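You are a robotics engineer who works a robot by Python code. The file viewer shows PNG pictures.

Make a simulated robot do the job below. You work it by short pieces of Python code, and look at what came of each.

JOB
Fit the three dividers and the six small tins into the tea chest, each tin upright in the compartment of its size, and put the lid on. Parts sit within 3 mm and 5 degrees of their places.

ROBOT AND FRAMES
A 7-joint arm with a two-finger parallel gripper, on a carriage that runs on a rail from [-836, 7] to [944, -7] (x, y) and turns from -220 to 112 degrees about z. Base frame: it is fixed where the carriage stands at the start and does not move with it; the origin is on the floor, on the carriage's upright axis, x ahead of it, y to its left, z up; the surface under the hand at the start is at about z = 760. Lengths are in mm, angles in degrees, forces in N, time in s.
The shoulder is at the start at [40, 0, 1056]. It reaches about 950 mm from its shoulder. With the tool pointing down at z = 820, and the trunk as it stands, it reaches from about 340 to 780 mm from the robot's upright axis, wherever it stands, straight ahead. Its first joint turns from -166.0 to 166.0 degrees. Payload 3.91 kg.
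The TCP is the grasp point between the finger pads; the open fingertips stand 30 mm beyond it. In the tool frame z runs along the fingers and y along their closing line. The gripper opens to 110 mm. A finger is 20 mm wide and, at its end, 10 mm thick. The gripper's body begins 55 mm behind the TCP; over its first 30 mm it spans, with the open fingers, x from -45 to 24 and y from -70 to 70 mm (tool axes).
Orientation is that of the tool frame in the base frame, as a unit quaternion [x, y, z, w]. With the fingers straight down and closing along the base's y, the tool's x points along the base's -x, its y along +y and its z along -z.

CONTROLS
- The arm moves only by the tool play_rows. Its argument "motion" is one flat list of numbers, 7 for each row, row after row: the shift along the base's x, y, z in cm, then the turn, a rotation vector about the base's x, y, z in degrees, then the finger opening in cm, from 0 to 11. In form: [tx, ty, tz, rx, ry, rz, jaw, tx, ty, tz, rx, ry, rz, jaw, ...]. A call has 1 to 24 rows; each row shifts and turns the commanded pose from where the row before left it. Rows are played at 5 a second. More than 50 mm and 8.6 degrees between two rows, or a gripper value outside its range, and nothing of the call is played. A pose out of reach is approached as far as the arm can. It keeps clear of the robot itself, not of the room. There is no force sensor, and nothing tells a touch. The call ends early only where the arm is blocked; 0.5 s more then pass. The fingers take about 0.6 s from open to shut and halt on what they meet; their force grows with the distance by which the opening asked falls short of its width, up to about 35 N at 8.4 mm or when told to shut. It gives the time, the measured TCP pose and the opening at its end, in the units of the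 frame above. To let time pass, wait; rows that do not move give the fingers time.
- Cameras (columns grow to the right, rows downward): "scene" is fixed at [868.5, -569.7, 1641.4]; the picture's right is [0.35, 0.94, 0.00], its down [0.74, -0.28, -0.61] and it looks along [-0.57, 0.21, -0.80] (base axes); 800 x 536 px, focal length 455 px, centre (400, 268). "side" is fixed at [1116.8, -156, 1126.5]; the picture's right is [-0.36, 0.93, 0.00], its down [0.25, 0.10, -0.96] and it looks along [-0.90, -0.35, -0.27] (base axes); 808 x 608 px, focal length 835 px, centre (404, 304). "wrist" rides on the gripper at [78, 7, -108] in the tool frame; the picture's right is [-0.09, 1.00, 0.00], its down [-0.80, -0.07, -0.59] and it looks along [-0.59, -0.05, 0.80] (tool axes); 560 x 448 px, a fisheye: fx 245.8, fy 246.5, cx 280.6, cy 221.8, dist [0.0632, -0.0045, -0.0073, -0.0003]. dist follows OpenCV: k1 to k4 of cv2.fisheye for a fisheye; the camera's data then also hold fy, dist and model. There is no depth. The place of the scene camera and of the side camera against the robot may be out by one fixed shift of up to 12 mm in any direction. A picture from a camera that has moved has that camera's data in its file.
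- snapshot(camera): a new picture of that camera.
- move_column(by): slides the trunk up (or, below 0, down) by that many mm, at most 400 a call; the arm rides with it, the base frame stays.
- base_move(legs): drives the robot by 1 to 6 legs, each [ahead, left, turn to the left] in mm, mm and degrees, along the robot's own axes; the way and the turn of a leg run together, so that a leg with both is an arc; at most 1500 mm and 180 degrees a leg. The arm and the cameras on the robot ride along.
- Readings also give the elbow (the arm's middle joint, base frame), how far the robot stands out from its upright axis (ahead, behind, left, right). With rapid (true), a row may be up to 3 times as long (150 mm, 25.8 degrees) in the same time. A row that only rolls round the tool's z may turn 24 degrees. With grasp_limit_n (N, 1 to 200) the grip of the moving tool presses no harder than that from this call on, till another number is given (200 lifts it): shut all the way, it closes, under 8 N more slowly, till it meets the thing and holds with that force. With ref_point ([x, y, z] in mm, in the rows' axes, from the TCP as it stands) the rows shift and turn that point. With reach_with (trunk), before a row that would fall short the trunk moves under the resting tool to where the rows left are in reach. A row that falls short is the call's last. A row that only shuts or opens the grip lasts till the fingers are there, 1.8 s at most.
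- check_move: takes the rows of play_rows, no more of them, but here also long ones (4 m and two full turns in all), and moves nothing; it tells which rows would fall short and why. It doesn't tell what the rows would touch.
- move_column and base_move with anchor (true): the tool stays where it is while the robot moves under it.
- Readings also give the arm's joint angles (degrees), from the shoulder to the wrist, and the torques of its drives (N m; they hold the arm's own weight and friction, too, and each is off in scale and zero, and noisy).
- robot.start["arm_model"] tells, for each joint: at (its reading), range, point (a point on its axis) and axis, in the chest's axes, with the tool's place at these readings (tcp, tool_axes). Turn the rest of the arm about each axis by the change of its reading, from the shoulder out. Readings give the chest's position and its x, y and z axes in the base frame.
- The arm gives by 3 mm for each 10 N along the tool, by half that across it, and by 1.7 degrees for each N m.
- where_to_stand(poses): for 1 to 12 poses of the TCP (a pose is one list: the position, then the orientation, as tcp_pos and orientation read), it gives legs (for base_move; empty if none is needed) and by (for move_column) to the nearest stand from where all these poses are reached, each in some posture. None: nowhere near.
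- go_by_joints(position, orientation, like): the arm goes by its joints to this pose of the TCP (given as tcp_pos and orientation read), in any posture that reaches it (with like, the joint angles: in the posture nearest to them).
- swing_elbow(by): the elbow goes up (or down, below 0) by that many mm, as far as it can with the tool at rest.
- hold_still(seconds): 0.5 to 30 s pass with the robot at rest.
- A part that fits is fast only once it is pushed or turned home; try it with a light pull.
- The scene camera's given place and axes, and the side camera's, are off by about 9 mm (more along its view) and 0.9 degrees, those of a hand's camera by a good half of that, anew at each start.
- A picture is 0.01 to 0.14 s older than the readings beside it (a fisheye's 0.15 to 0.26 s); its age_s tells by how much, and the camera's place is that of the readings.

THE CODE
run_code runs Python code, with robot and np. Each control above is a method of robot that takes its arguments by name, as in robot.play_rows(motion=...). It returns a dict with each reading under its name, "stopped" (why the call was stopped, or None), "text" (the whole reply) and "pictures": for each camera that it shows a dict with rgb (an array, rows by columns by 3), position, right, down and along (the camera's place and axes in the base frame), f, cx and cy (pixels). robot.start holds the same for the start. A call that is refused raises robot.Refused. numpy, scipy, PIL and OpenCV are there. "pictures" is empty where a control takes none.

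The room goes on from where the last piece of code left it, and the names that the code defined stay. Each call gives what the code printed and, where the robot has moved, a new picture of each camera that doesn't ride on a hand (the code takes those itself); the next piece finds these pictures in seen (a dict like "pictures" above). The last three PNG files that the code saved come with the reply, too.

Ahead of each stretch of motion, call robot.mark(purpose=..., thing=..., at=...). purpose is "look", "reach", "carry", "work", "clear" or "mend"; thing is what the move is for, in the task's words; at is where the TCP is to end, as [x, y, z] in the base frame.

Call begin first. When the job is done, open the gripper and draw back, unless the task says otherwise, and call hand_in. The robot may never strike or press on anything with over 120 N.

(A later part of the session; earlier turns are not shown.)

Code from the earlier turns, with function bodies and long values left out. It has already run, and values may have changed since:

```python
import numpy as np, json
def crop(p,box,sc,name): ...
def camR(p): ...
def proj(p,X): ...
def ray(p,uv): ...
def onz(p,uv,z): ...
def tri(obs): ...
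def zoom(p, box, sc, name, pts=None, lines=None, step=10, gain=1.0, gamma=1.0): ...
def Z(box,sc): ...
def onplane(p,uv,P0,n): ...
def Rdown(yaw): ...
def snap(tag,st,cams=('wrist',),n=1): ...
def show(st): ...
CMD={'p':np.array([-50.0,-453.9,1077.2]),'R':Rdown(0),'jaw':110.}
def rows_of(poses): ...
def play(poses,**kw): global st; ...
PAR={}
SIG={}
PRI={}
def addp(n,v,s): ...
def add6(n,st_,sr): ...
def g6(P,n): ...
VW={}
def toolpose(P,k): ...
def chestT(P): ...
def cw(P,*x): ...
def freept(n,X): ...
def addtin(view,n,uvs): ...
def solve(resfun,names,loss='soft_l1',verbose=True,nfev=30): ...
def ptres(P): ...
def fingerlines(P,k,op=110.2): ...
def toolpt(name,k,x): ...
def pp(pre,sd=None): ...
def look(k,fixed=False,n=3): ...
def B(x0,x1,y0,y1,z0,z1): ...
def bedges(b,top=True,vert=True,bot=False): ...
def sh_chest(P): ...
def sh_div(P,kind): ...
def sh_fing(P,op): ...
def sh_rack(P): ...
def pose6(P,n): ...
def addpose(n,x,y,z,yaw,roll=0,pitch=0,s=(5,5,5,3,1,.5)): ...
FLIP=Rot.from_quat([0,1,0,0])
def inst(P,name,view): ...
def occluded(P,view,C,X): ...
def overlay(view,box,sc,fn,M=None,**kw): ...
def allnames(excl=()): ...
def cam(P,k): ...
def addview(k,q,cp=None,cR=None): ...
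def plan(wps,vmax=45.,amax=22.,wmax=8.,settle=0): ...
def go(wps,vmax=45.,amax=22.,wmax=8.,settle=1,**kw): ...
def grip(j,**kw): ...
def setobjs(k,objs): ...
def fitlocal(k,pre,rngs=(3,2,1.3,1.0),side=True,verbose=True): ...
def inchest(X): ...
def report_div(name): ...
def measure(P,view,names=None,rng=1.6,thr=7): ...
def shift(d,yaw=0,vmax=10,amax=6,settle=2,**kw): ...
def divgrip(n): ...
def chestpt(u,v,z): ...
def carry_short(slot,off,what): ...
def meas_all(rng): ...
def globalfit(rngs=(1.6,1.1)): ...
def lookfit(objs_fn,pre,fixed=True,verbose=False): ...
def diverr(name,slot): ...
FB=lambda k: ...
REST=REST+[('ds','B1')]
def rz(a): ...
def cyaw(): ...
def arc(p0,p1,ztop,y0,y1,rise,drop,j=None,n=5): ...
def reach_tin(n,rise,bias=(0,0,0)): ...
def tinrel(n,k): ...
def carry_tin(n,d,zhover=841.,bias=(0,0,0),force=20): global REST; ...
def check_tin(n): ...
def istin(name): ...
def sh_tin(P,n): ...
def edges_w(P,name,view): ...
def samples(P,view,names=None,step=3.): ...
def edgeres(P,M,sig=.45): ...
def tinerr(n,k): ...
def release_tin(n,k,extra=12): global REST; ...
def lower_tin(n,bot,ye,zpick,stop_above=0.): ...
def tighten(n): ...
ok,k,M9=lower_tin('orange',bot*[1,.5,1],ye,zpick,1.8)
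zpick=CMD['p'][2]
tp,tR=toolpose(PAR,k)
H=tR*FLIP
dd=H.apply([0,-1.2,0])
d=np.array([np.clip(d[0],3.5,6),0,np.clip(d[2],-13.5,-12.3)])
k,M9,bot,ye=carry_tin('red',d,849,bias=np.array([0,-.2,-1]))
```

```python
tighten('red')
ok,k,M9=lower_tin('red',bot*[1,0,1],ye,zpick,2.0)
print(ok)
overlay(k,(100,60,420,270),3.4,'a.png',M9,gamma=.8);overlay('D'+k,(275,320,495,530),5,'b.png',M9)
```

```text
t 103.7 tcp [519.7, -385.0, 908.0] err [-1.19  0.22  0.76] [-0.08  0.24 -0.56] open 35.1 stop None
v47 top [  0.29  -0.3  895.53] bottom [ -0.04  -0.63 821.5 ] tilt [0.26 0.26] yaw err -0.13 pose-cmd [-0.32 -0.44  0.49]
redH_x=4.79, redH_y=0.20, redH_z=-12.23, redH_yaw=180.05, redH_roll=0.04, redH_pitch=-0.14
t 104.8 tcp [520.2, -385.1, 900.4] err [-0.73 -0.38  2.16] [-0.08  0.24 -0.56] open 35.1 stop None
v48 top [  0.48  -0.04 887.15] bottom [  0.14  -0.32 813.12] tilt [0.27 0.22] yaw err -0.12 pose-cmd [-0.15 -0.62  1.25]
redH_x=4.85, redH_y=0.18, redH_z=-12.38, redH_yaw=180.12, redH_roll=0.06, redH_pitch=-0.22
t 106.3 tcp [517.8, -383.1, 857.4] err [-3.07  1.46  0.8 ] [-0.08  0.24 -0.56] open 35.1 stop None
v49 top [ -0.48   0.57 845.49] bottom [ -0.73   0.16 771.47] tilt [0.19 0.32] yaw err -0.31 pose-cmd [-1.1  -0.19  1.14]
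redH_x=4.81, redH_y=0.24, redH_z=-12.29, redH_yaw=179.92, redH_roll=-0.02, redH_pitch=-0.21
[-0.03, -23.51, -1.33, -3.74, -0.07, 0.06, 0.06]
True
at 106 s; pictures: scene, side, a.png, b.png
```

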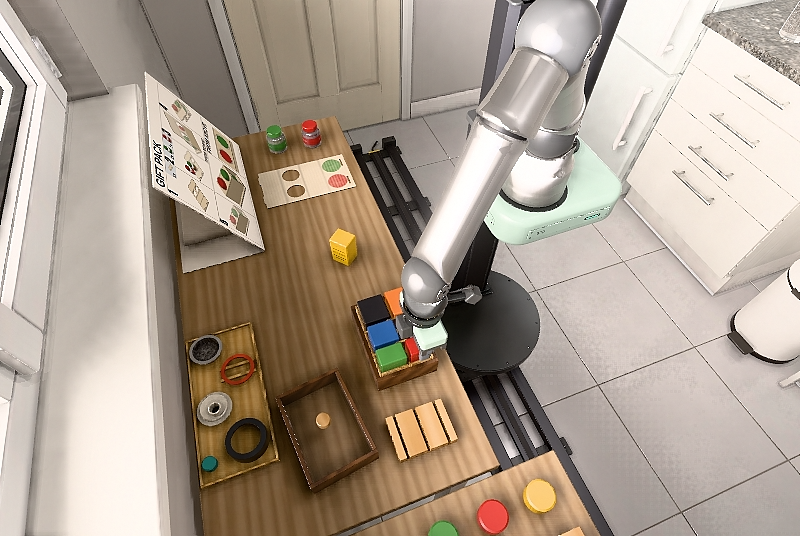

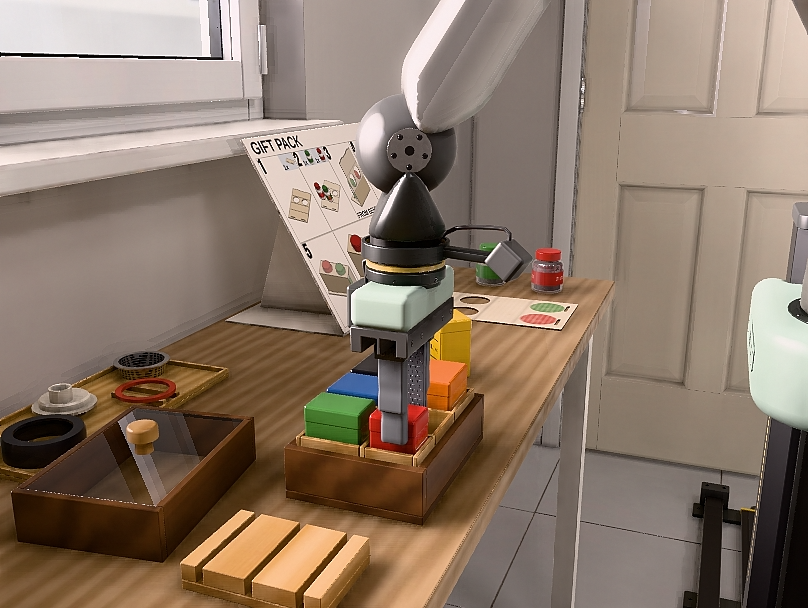

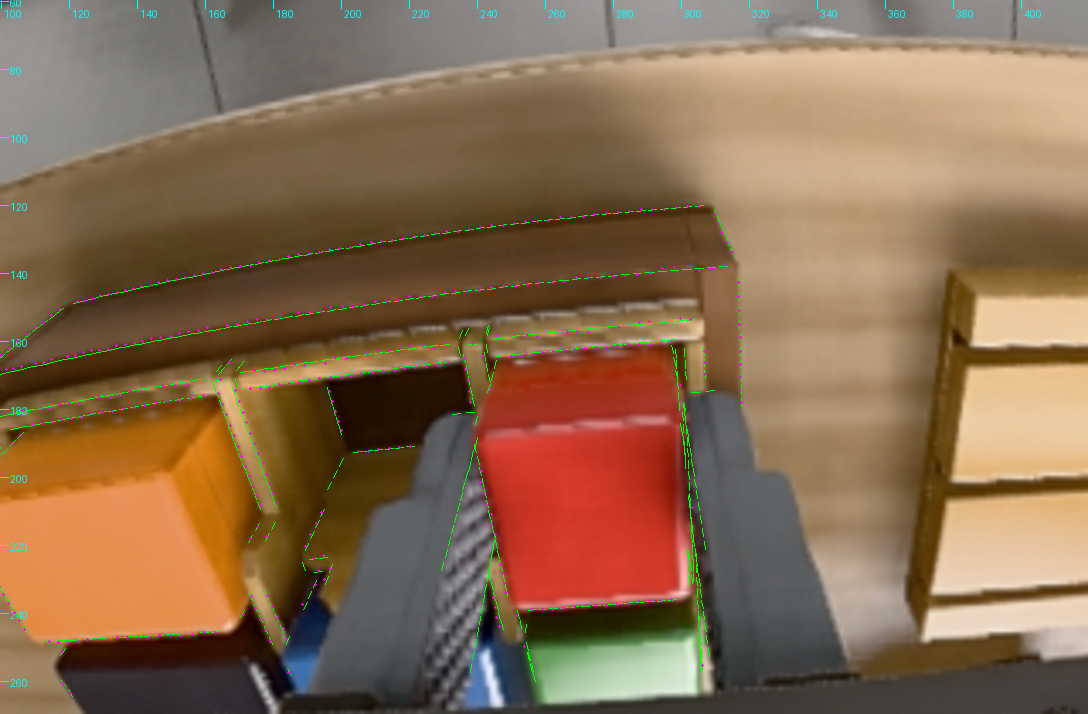

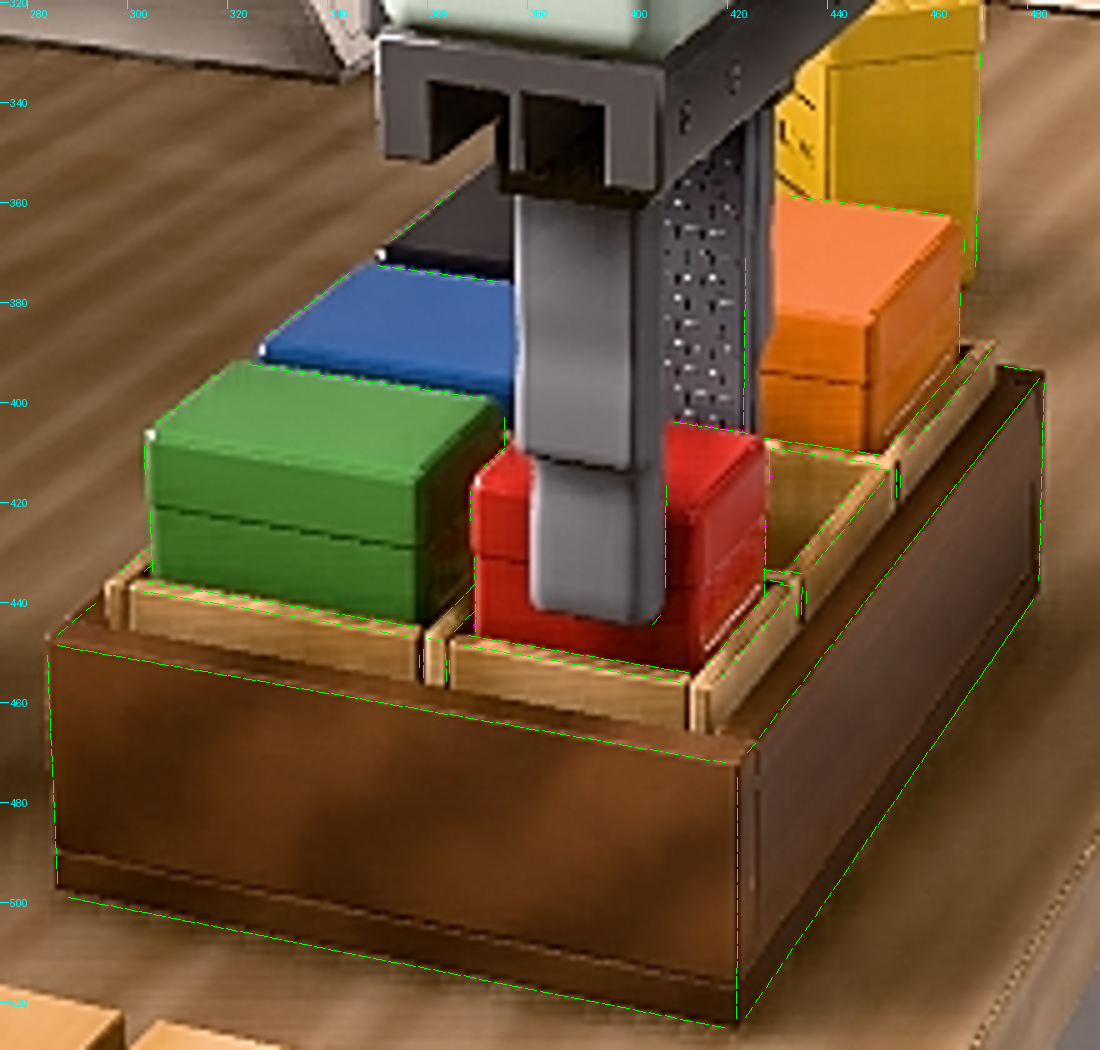

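```python
release_tin('red',k); PAR['redP_z']=PRI['redP_z']=845.2
k,M9=reach_tin('yellow',32,bias=np.array([.8,0,-1.5])); d,ya=tinrel('yellow',k); zpick=CMD['p'][2]
overlay(k,(150,80,400,270),4,'a.png',M9,gamma=.8);overlay('D'+k,(400,270,500,390),8,'b.png',M9)
```

```text
t 106.9 tcp [517.8, -383.1, 857.5] err [-3.07  1.46  0.9 ] [-0.16  0.16  0.01] open 47.1 stop None
t 110.1 tcp [203.9, -447.3, 856.8] err [-1.68  0.15  1.15] [ 0.3   0.11 -0.22] open 62.1 stop None
[94.3, 32.7, -3.4, 117.4, 3.6, 30.1, -51.3]
tin in hand frame [ -0.4    1.02 -22.69] [ 0.06  0.27 90.26] pose-cmd [-1.4  -1.02  2.18]
at 110 s; pictures: scene, side, a.png, b.png
```

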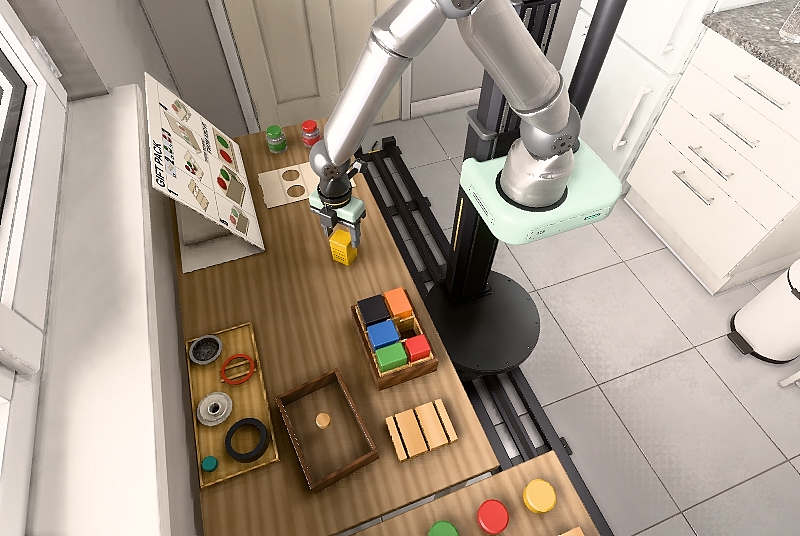

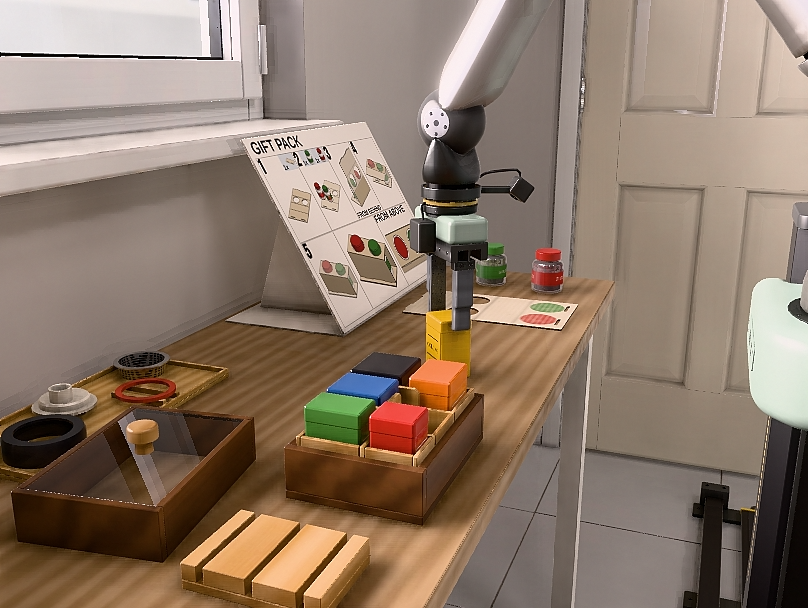

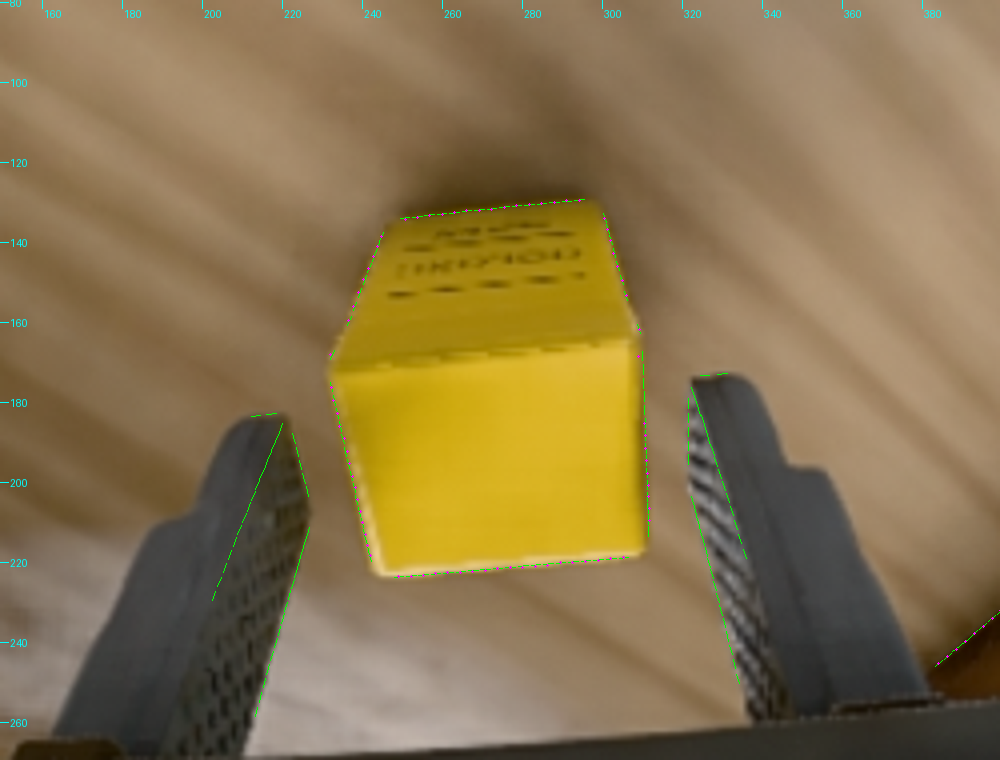

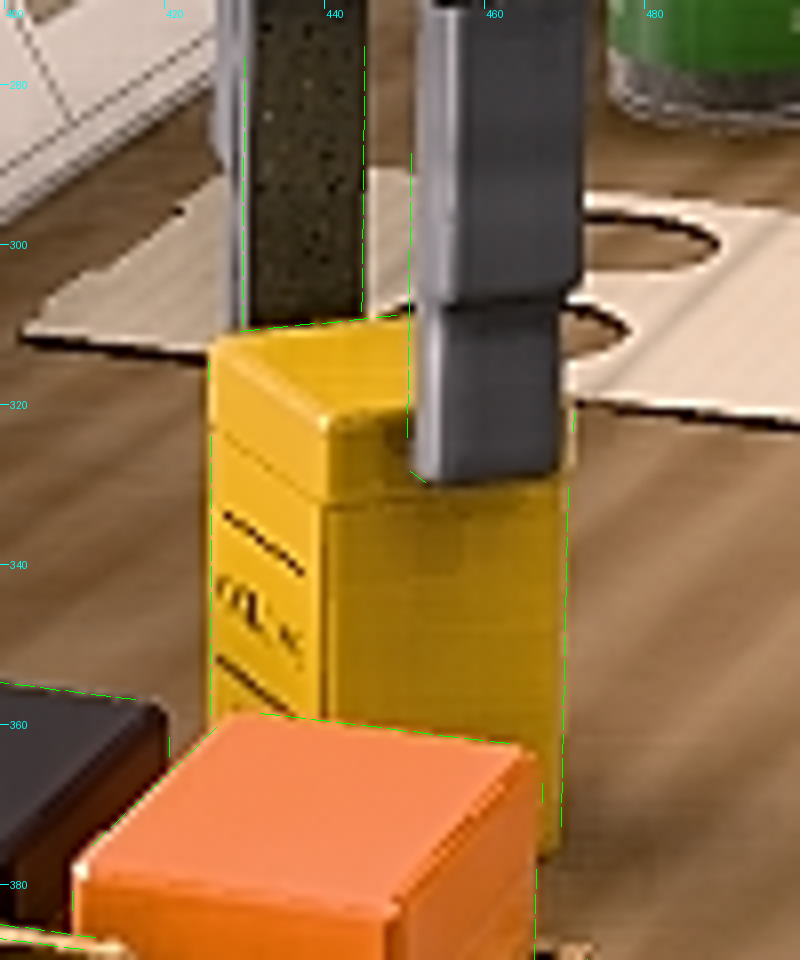

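```python
play([(CMD['p']+rz(cyaw()).apply([0,.7,-1.3]),CMD['R'],CMD['jaw'])]); zpick=CMD['p'][2]
d=d+[0,0,1.3]
k,M9,bot,ye=carry_tin('yellow',d,849,bias=np.array([0,-.2,-1]))
overlay(k,(140,60,420,270),4,'a.png',M9,gamma=.8);overlay('D'+k,(305,270,505,470),5,'b.png',M9)
```

```text
t 110.6 tcp [205.6, -447.0, 857.3] err [-0.5  -0.01  2.95] [ 0.15  0.06 -0.22] open 62.1 stop None
t 111.9 tcp [205.5, -447.0, 857.2] err [-0.6  -0.01  2.85] [ 0.09  0.21 -0.22] open 46.4 stop None
t 115.0 tcp [471.9, -388.7, 946.2] err [-1.18  1.86  1.78] [-0.16 -0.16 -0.05] open 46.4 stop None
v51 top [ -0.63   0.51 923.47] bottom [  0.12   0.03 849.45] tilt [-0.37 -0.59] yaw err 0.28 pose-cmd [-0.58  0.47  0.21]
yellowH_x=-0.82, yellowH_y=-0.16, yellowH_z=-21.14, yellowH_yaw=90.06, yellowH_roll=0.10, yellowH_pitch=-0.31
at 115 s; pictures: scene, side, a.png, b.png
```

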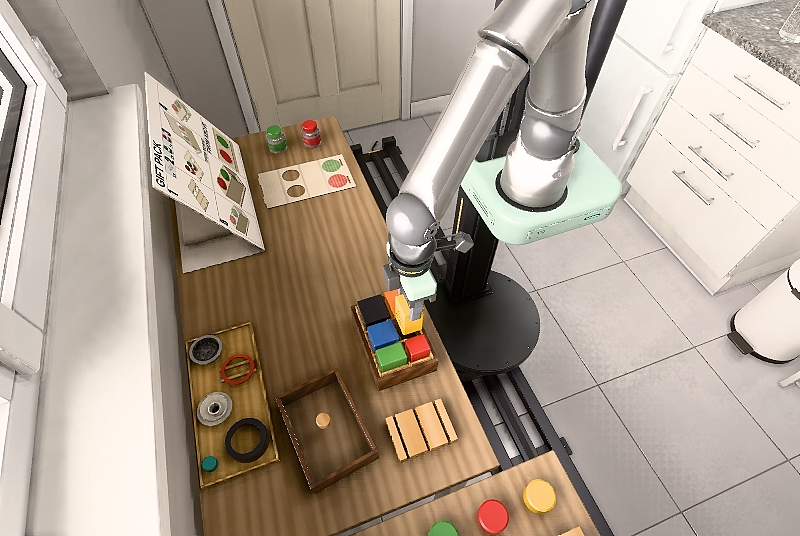

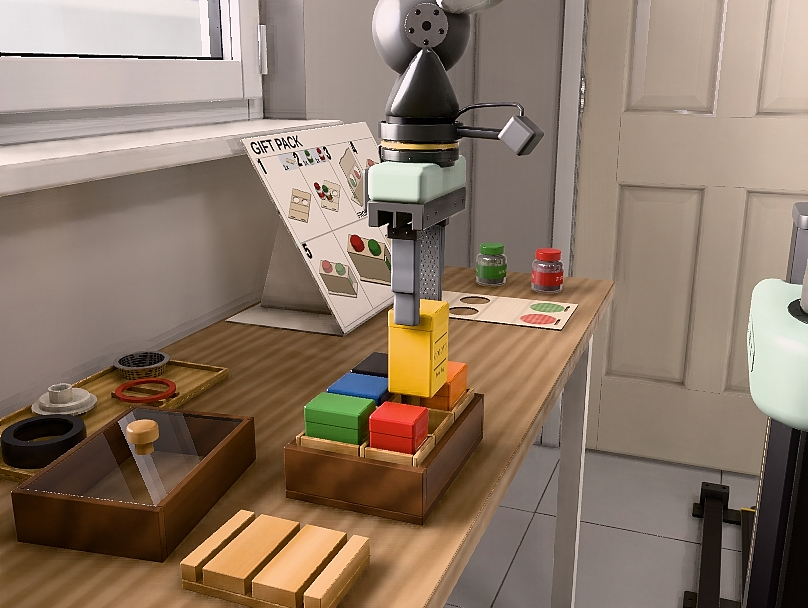

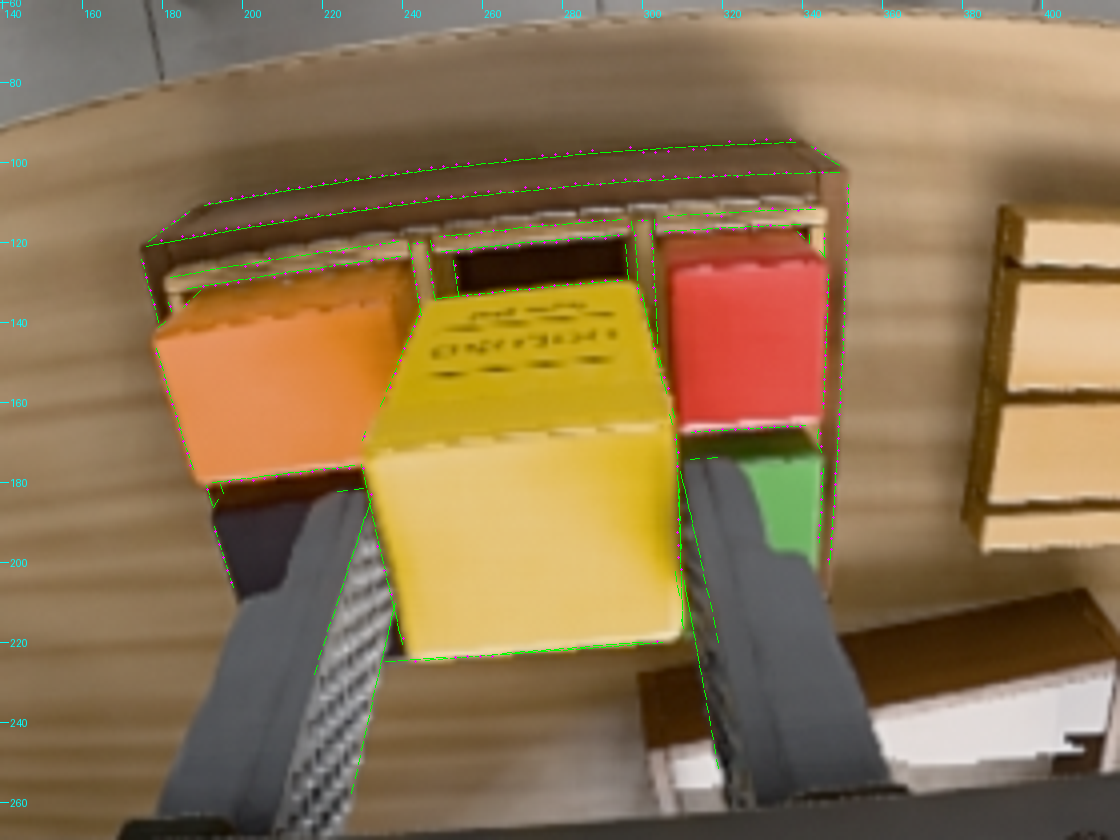

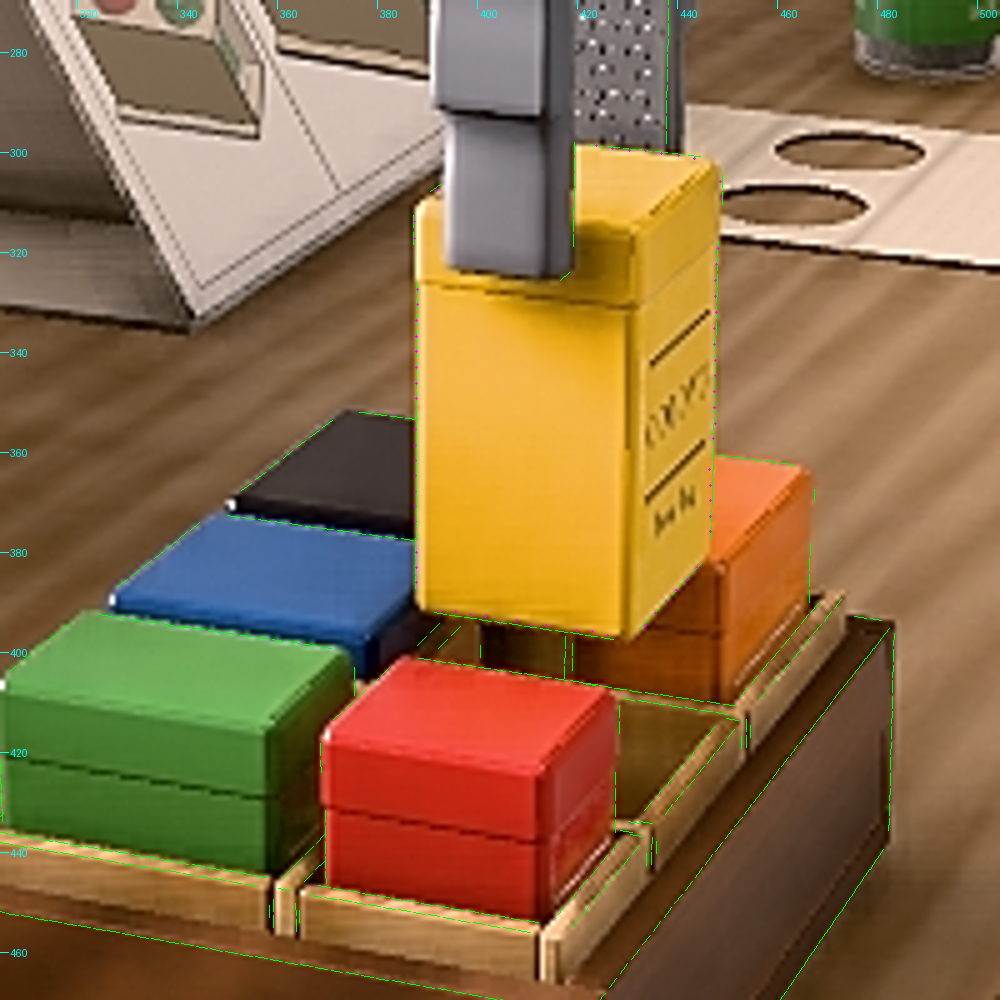

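```python
tighten('yellow')
ok,k,M9=lower_tin('yellow',np.array([-.2,-.3,bot[2]]),ye*.5,zpick,875.3-zpick-(PAR['c_zf']-PAR['z0']))
print(ok,toolpose(PAR,k)[0])
overlay(k,(120,60,420,270),3.6,'a.png',M9,gamma=.8);overlay('D'+k,(325,320,485,470),7,'b.png',M9)
```

```text
t 116.7 tcp [471.3, -389.7, 916.8] err [-1.99  0.56  0.83] [-0.   -0.16  0.05] open 46.4 stop None
v52 top [ -0.36   0.56 895.58] bottom [  0.28   0.17 821.56] tilt [-0.31 -0.49] yaw err 0.7 pose-cmd [-0.45  0.25  0.71]
yellowH_x=-0.80, yellowH_y=-0.16, yellowH_z=-21.09, yellowH_yaw=90.33, yellowH_roll=0.18, yellowH_pitch=-0.34
t 117.8 tcp [471.0, -390.7, 908.6] err [-2.06 -0.31  1.63] [-0.   -0.16  0.05] open 46.4 stop None
v53 top [ -0.38  -0.31 887.23] bottom [  0.03  -0.97 813.2 ] tilt [-0.51 -0.32] yaw err 0.52 pose-cmd [-0.2  -0.5   1.43]
yellowH_x=-0.83, yellowH_y=-0.18, yellowH_z=-21.16, yellowH_yaw=90.26, yellowH_roll=0.05, yellowH_pitch=-0.27
t 119.3 tcp [471.8, -389.4, 876.5] err [-1.25  0.51  1.2 ] [-0.16 -0.16  0.05] open 46.4 stop None
v54 top [ -0.96   0.35 855.44] bottom [ -0.52  -0.15 781.41] tilt [-0.38 -0.34] yaw err 0.33 pose-cmd [-0.84 -0.25  1.44]
yellowH_x=-0.74, yellowH_y=-0.13, yellowH_z=-21.29, yellowH_yaw=90.13, yellowH_roll=0.12, yellowH_pitch=-0.22
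[0.15, -22.11, -0.52, -3.7, -0.05, 0.1, 0.04]
True [ 472.21 -390.16  876.74]
at 119 s; pictures: scene, side, a.png, b.png
```

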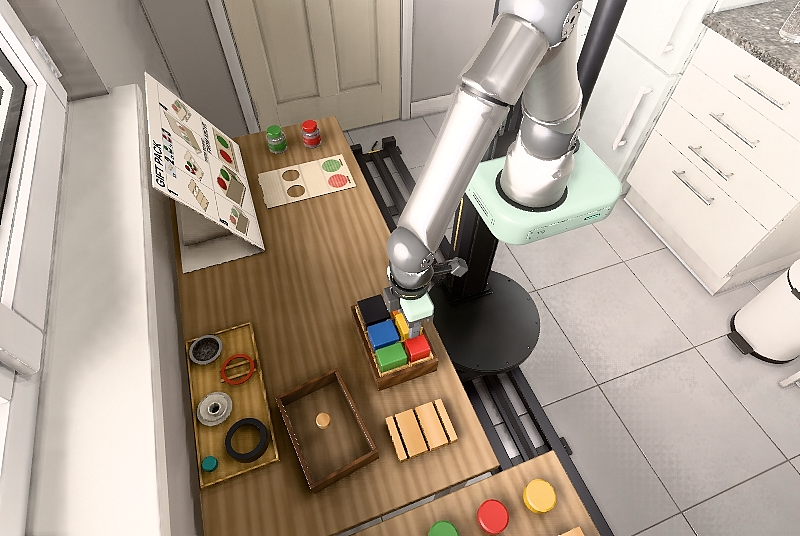

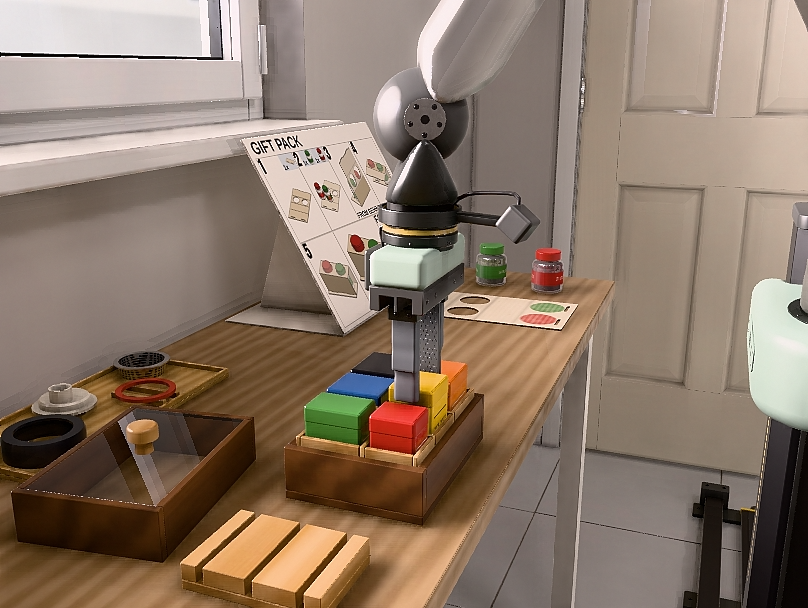

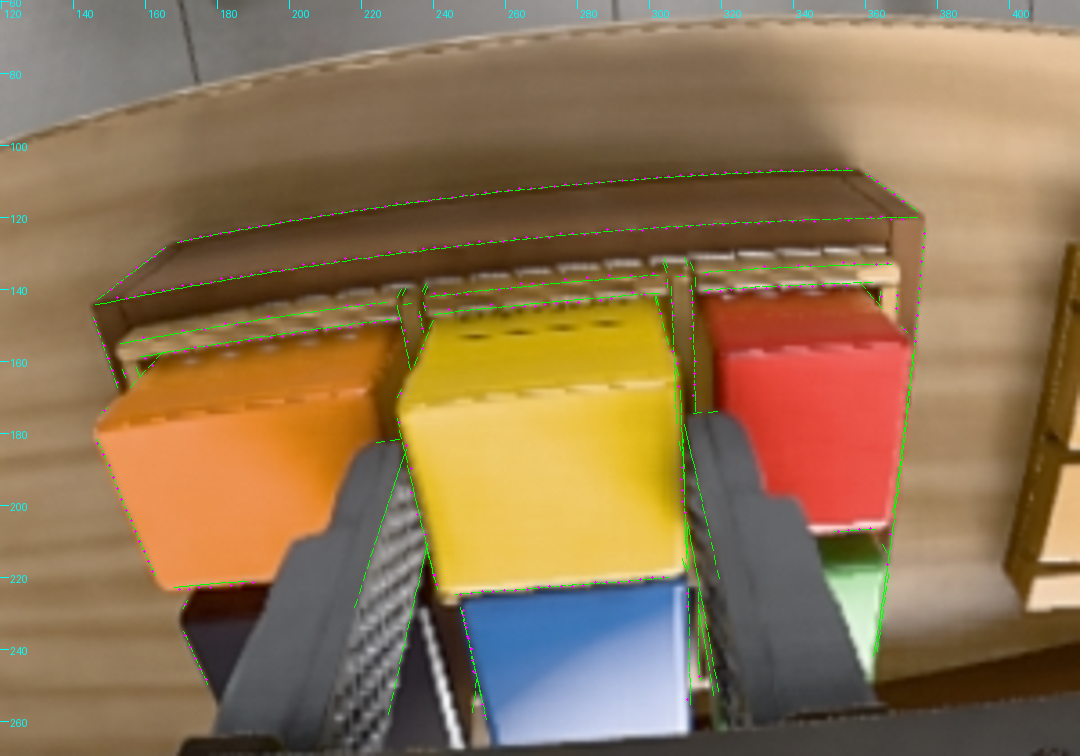

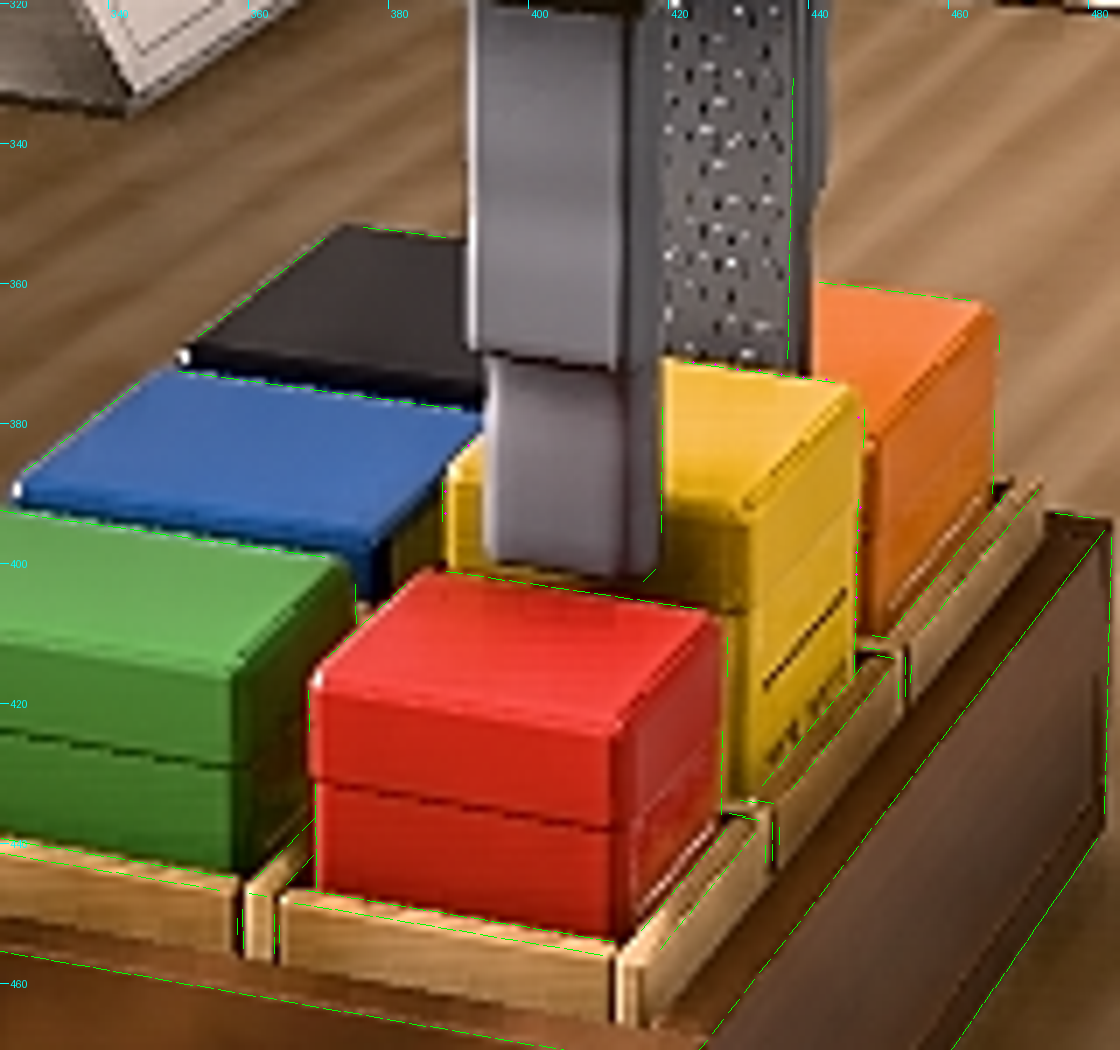

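```python
play([(CMD['p']+[.3,0,-1.0],CMD['R'],CMD['jaw'])])
release_tin('yellow',k,8); PAR['yellowP_z']=PRI['yellowP_z']=845.2
zoom(VW['D0'],(0,395,270,570),4.2,'a.png',gamma=.7,step=20)
zoom(VW['S0'],(268,360,388,500),8,'b.png',gamma=.7)
zoom(VW['v7'],(0,0,240,260),4,'c.png',gamma=.7,step=20)
```

```text
t 119.8 tcp [471.0, -389.0, 875.6] err [-2.35  0.91  1.3 ] [-0.   -0.16  0.05] open 46.4 stop None
t 120.7 tcp [471.5, -389.1, 875.6] err [-1.85  0.81  1.3 ] [-0.   -0.16  0.05] open 53.4 stop None
at 121 s; pictures: scene, side, a.png, b.png, c.png
```

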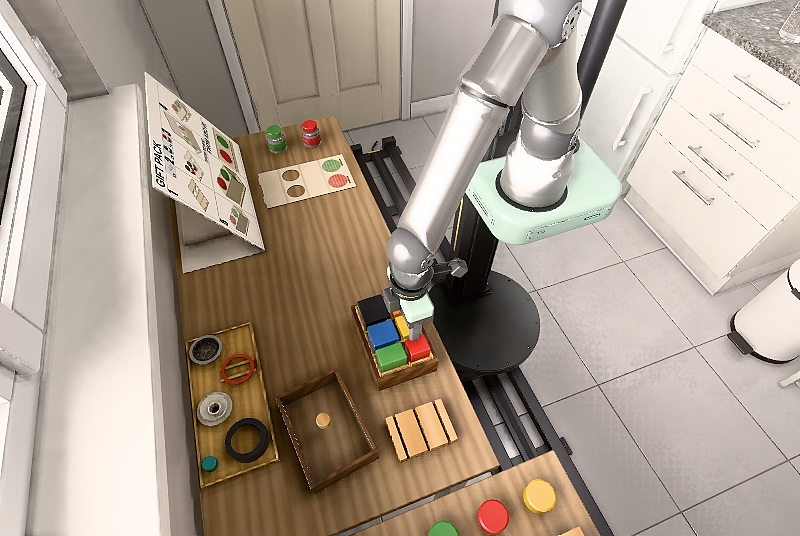

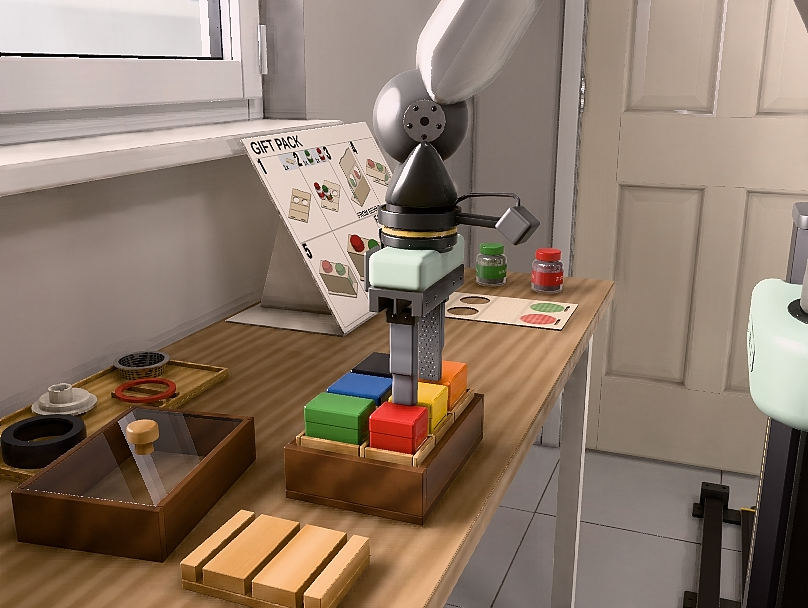

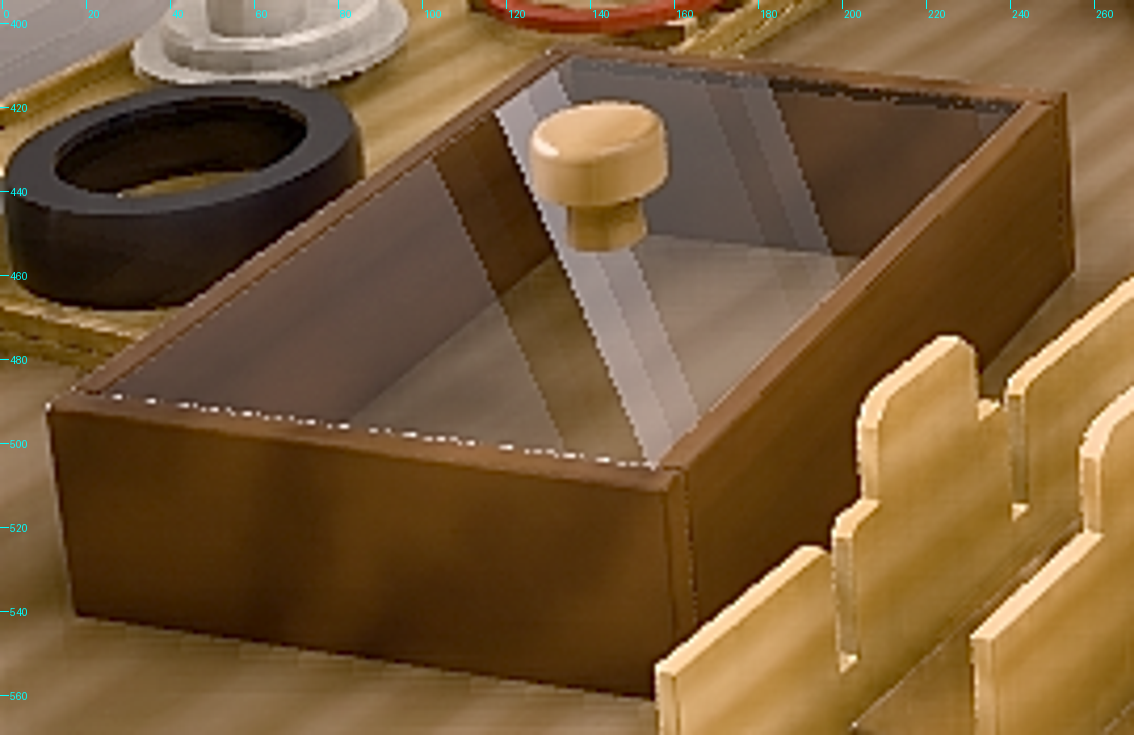

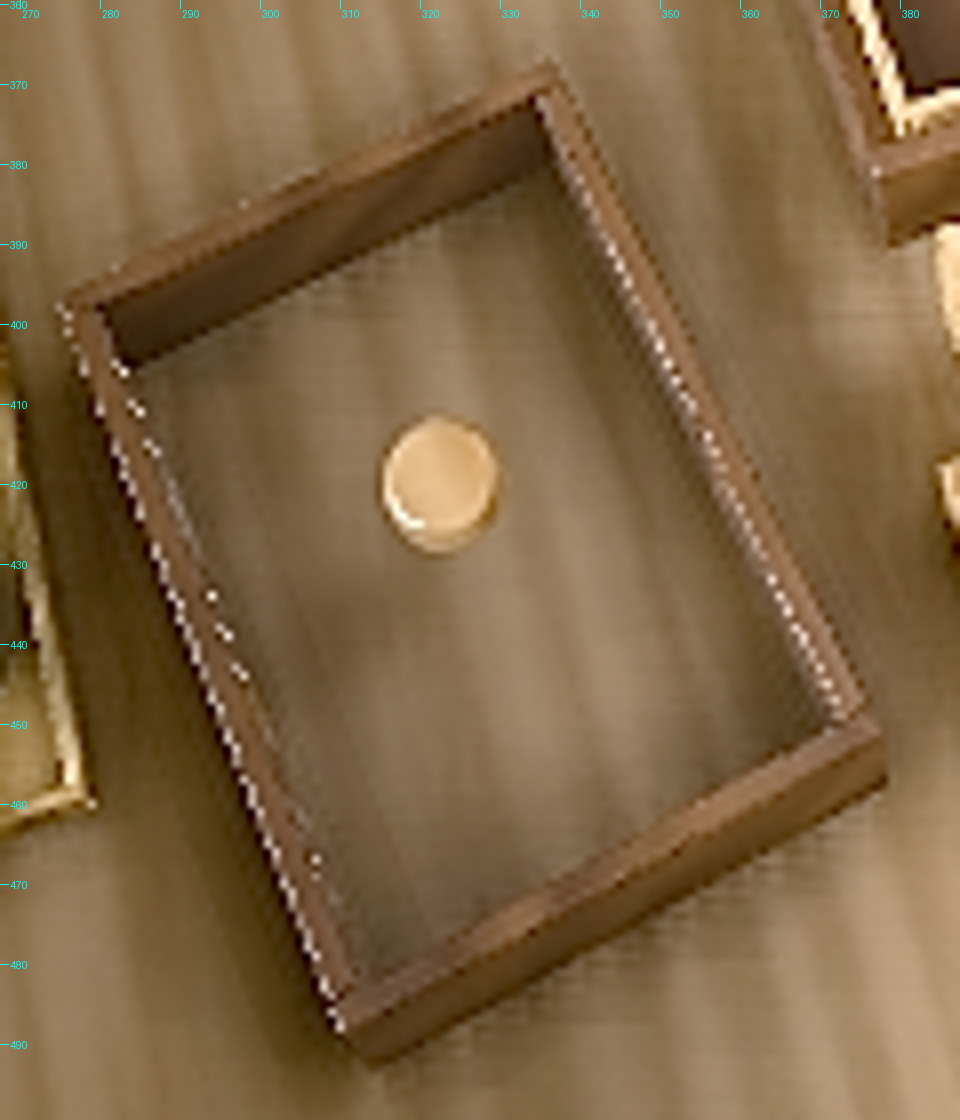

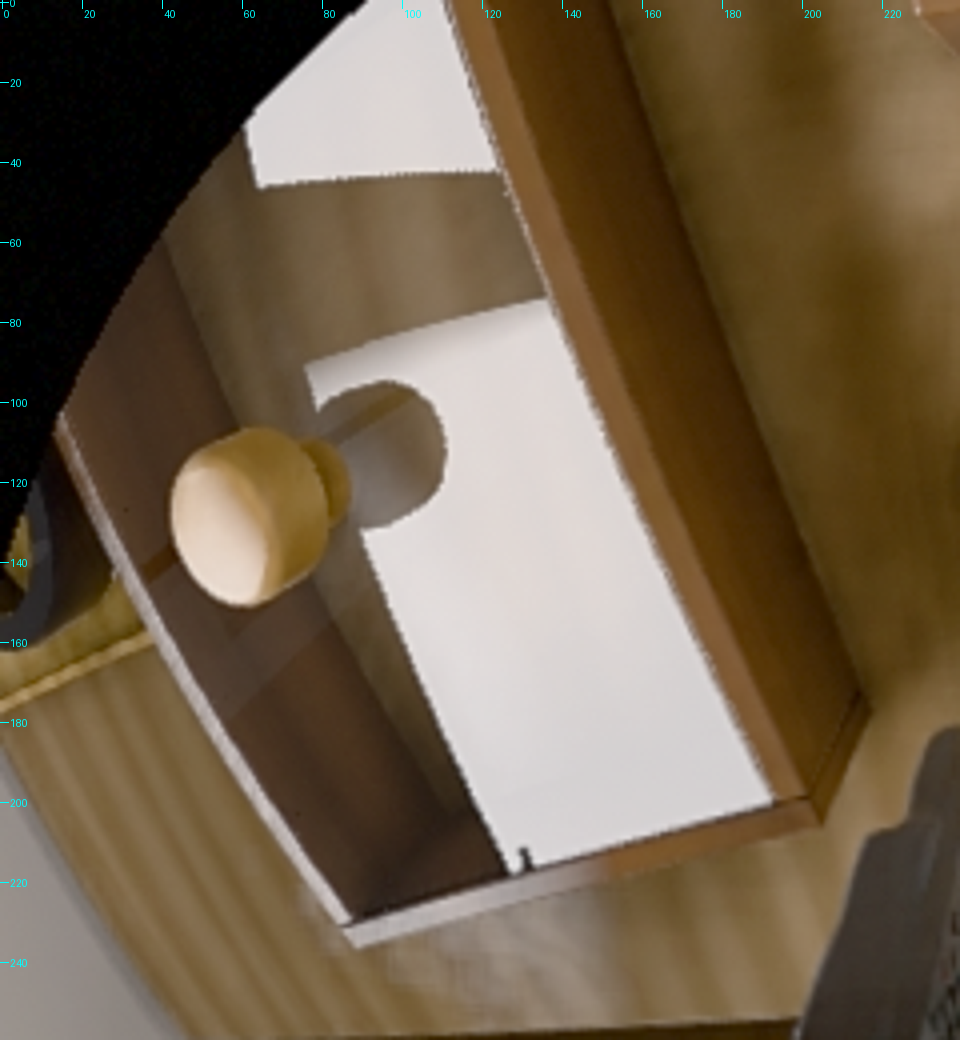

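```python
cS=cam(PAR,'S0');cD=cam(PAR,'D0');c7=cam(PAR,'v7')
zA=Z((0,395),4.2);zB=Z((268,360),8);zC=Z((0,0),4)
for n,obs in {'far right':[(cS,zB(552,62)),(cD,zA(1066,94))],'far left':[(cS,zB(58,303)),(cD,zA(556,46))],'near left':[(cS,zB(342,1032)),(cD,zA(46,404)),(c7,zC(356,948))],'near right':[(cS,zB(884,735)),(cD,zA(668,491)),(c7,zC(822,826))],'knob top':[(cS,zB(438,474)),(cD,zA(598,134)),(c7,zC(220,530))]}.items(): print(n,tri(obs))
def sh_lid(P):
    A,Bb,t,h=P['ld_A'],P['ld_B'],P['ld_t'],P['ld_h']
    bx=[B(-A,A,s*Bb,s*(Bb-t),-h,0) for s in(-1,1)]+[B(s*A,s*(A-t),-Bb,Bb,-h,0) for s in(-1,1)]+[B(-13,13,-13,13,10,25),B(-8,8,-8,8,0,12)]
    E=bedges(B(-A,A,-Bb,Bb,-h,0),bot=True)+bedges(B(-A+t,A-t,-Bb+t,Bb-t,-h,0),vert=False)
    return bx,E
```

```text
far right (array([ 492.09, -546.14,  804.63]), [array([ 0.09, -0.15]), array([-0.34,  0.14])])
far left (array([ 509.02, -670.12,  804.67]), [array([ 0.09, -0.17]), array([-0.35,  0.13])])
near left (array([ 683.27, -646.51,  804.72]), [array([ 0.05, -0.48]), array([-0.03,  1.41]), array([-0.7 ,  0.82])])
near right (array([ 667.33, -522.67,  804.  ]), [array([-0.24, -0.34]), array([-0.33,  0.43]), array([0.57, 0.47])])
knob top (array([ 587.26, -596.68,  826.97]), [array([ 0.26, -0.07]), array([-0.7 ,  0.05]), array([-0.25, -0.56])])
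at 121 s; pictures: none, as the robot has not moved
```

```python
for n,v,s in[('ld_A',88.7,1),('ld_B',62.4,1),('ld_t',7,1),('ld_h',43,2)]: addp(n,v,s)
addpose('K0',587.9,-596.4,804.6,7.7,s=(3,3,2,2,.05,.05))
LID=('lid','K0'); LV=['v4','v5','v6','v7','v13','v20','v36','v39','v41','v46','v51','D0','Dv49']
for v in LV: VW[v]['objs']=VW[v]['objs']+[LID]
for rng in(2.5,1.5,1.1):
    Ml=sum([measure(PAR,v,[LID],rng=rng,thr=5) for v in LV],[])
    sd=solve(lambda P:edgeres(P,Ml,.7),[n for n in PAR if n.startswith(('ld_','K0_'))],nfev=6)
print((edgeres(PAR,Ml)*.45).std(),sum(len(m['idx']) for m in Ml));pp('ld_',sd);pp('K0_',sd)
REST=REST+[LID]
def circ(o,r,z): return np.array([[o[0]+r*np.cos(a),o[1]+r*np.sin(a),z] for a in np.linspace(0,2*np.pi,40)])
o=pose6(PAR,'K0')[0]
c=cam(PAR,'Dv49');zoom(c,(112,405,172,465),14,'a.png',lines=[proj(c,circ(o,13,827)),proj(c,circ(o,13,816)),proj(c,circ(o,7.5,804.6))])
overlay('v7',(0,0,240,260),4,'b.png',Ml,gamma=.7);overlay('Dv49',(0,395,270,570),4.2,'c.png',Ml,gamma=.7)
```

```text
0.3931535568330941 2827
ld_A=88.11±0.04, ld_B=62.43±0.04, ld_t=6.39±0.03, ld_h=43.20±0.07
K0_x=587.57±0.03, K0_y=-596.14±0.04, K0_z=805.08±0.03, K0_yaw=7.45±0.03, K0_roll=-0.06±0.03, K0_pitch=0.17±0.02
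at 121 s; pictures: a.png, b.png, c.png
```

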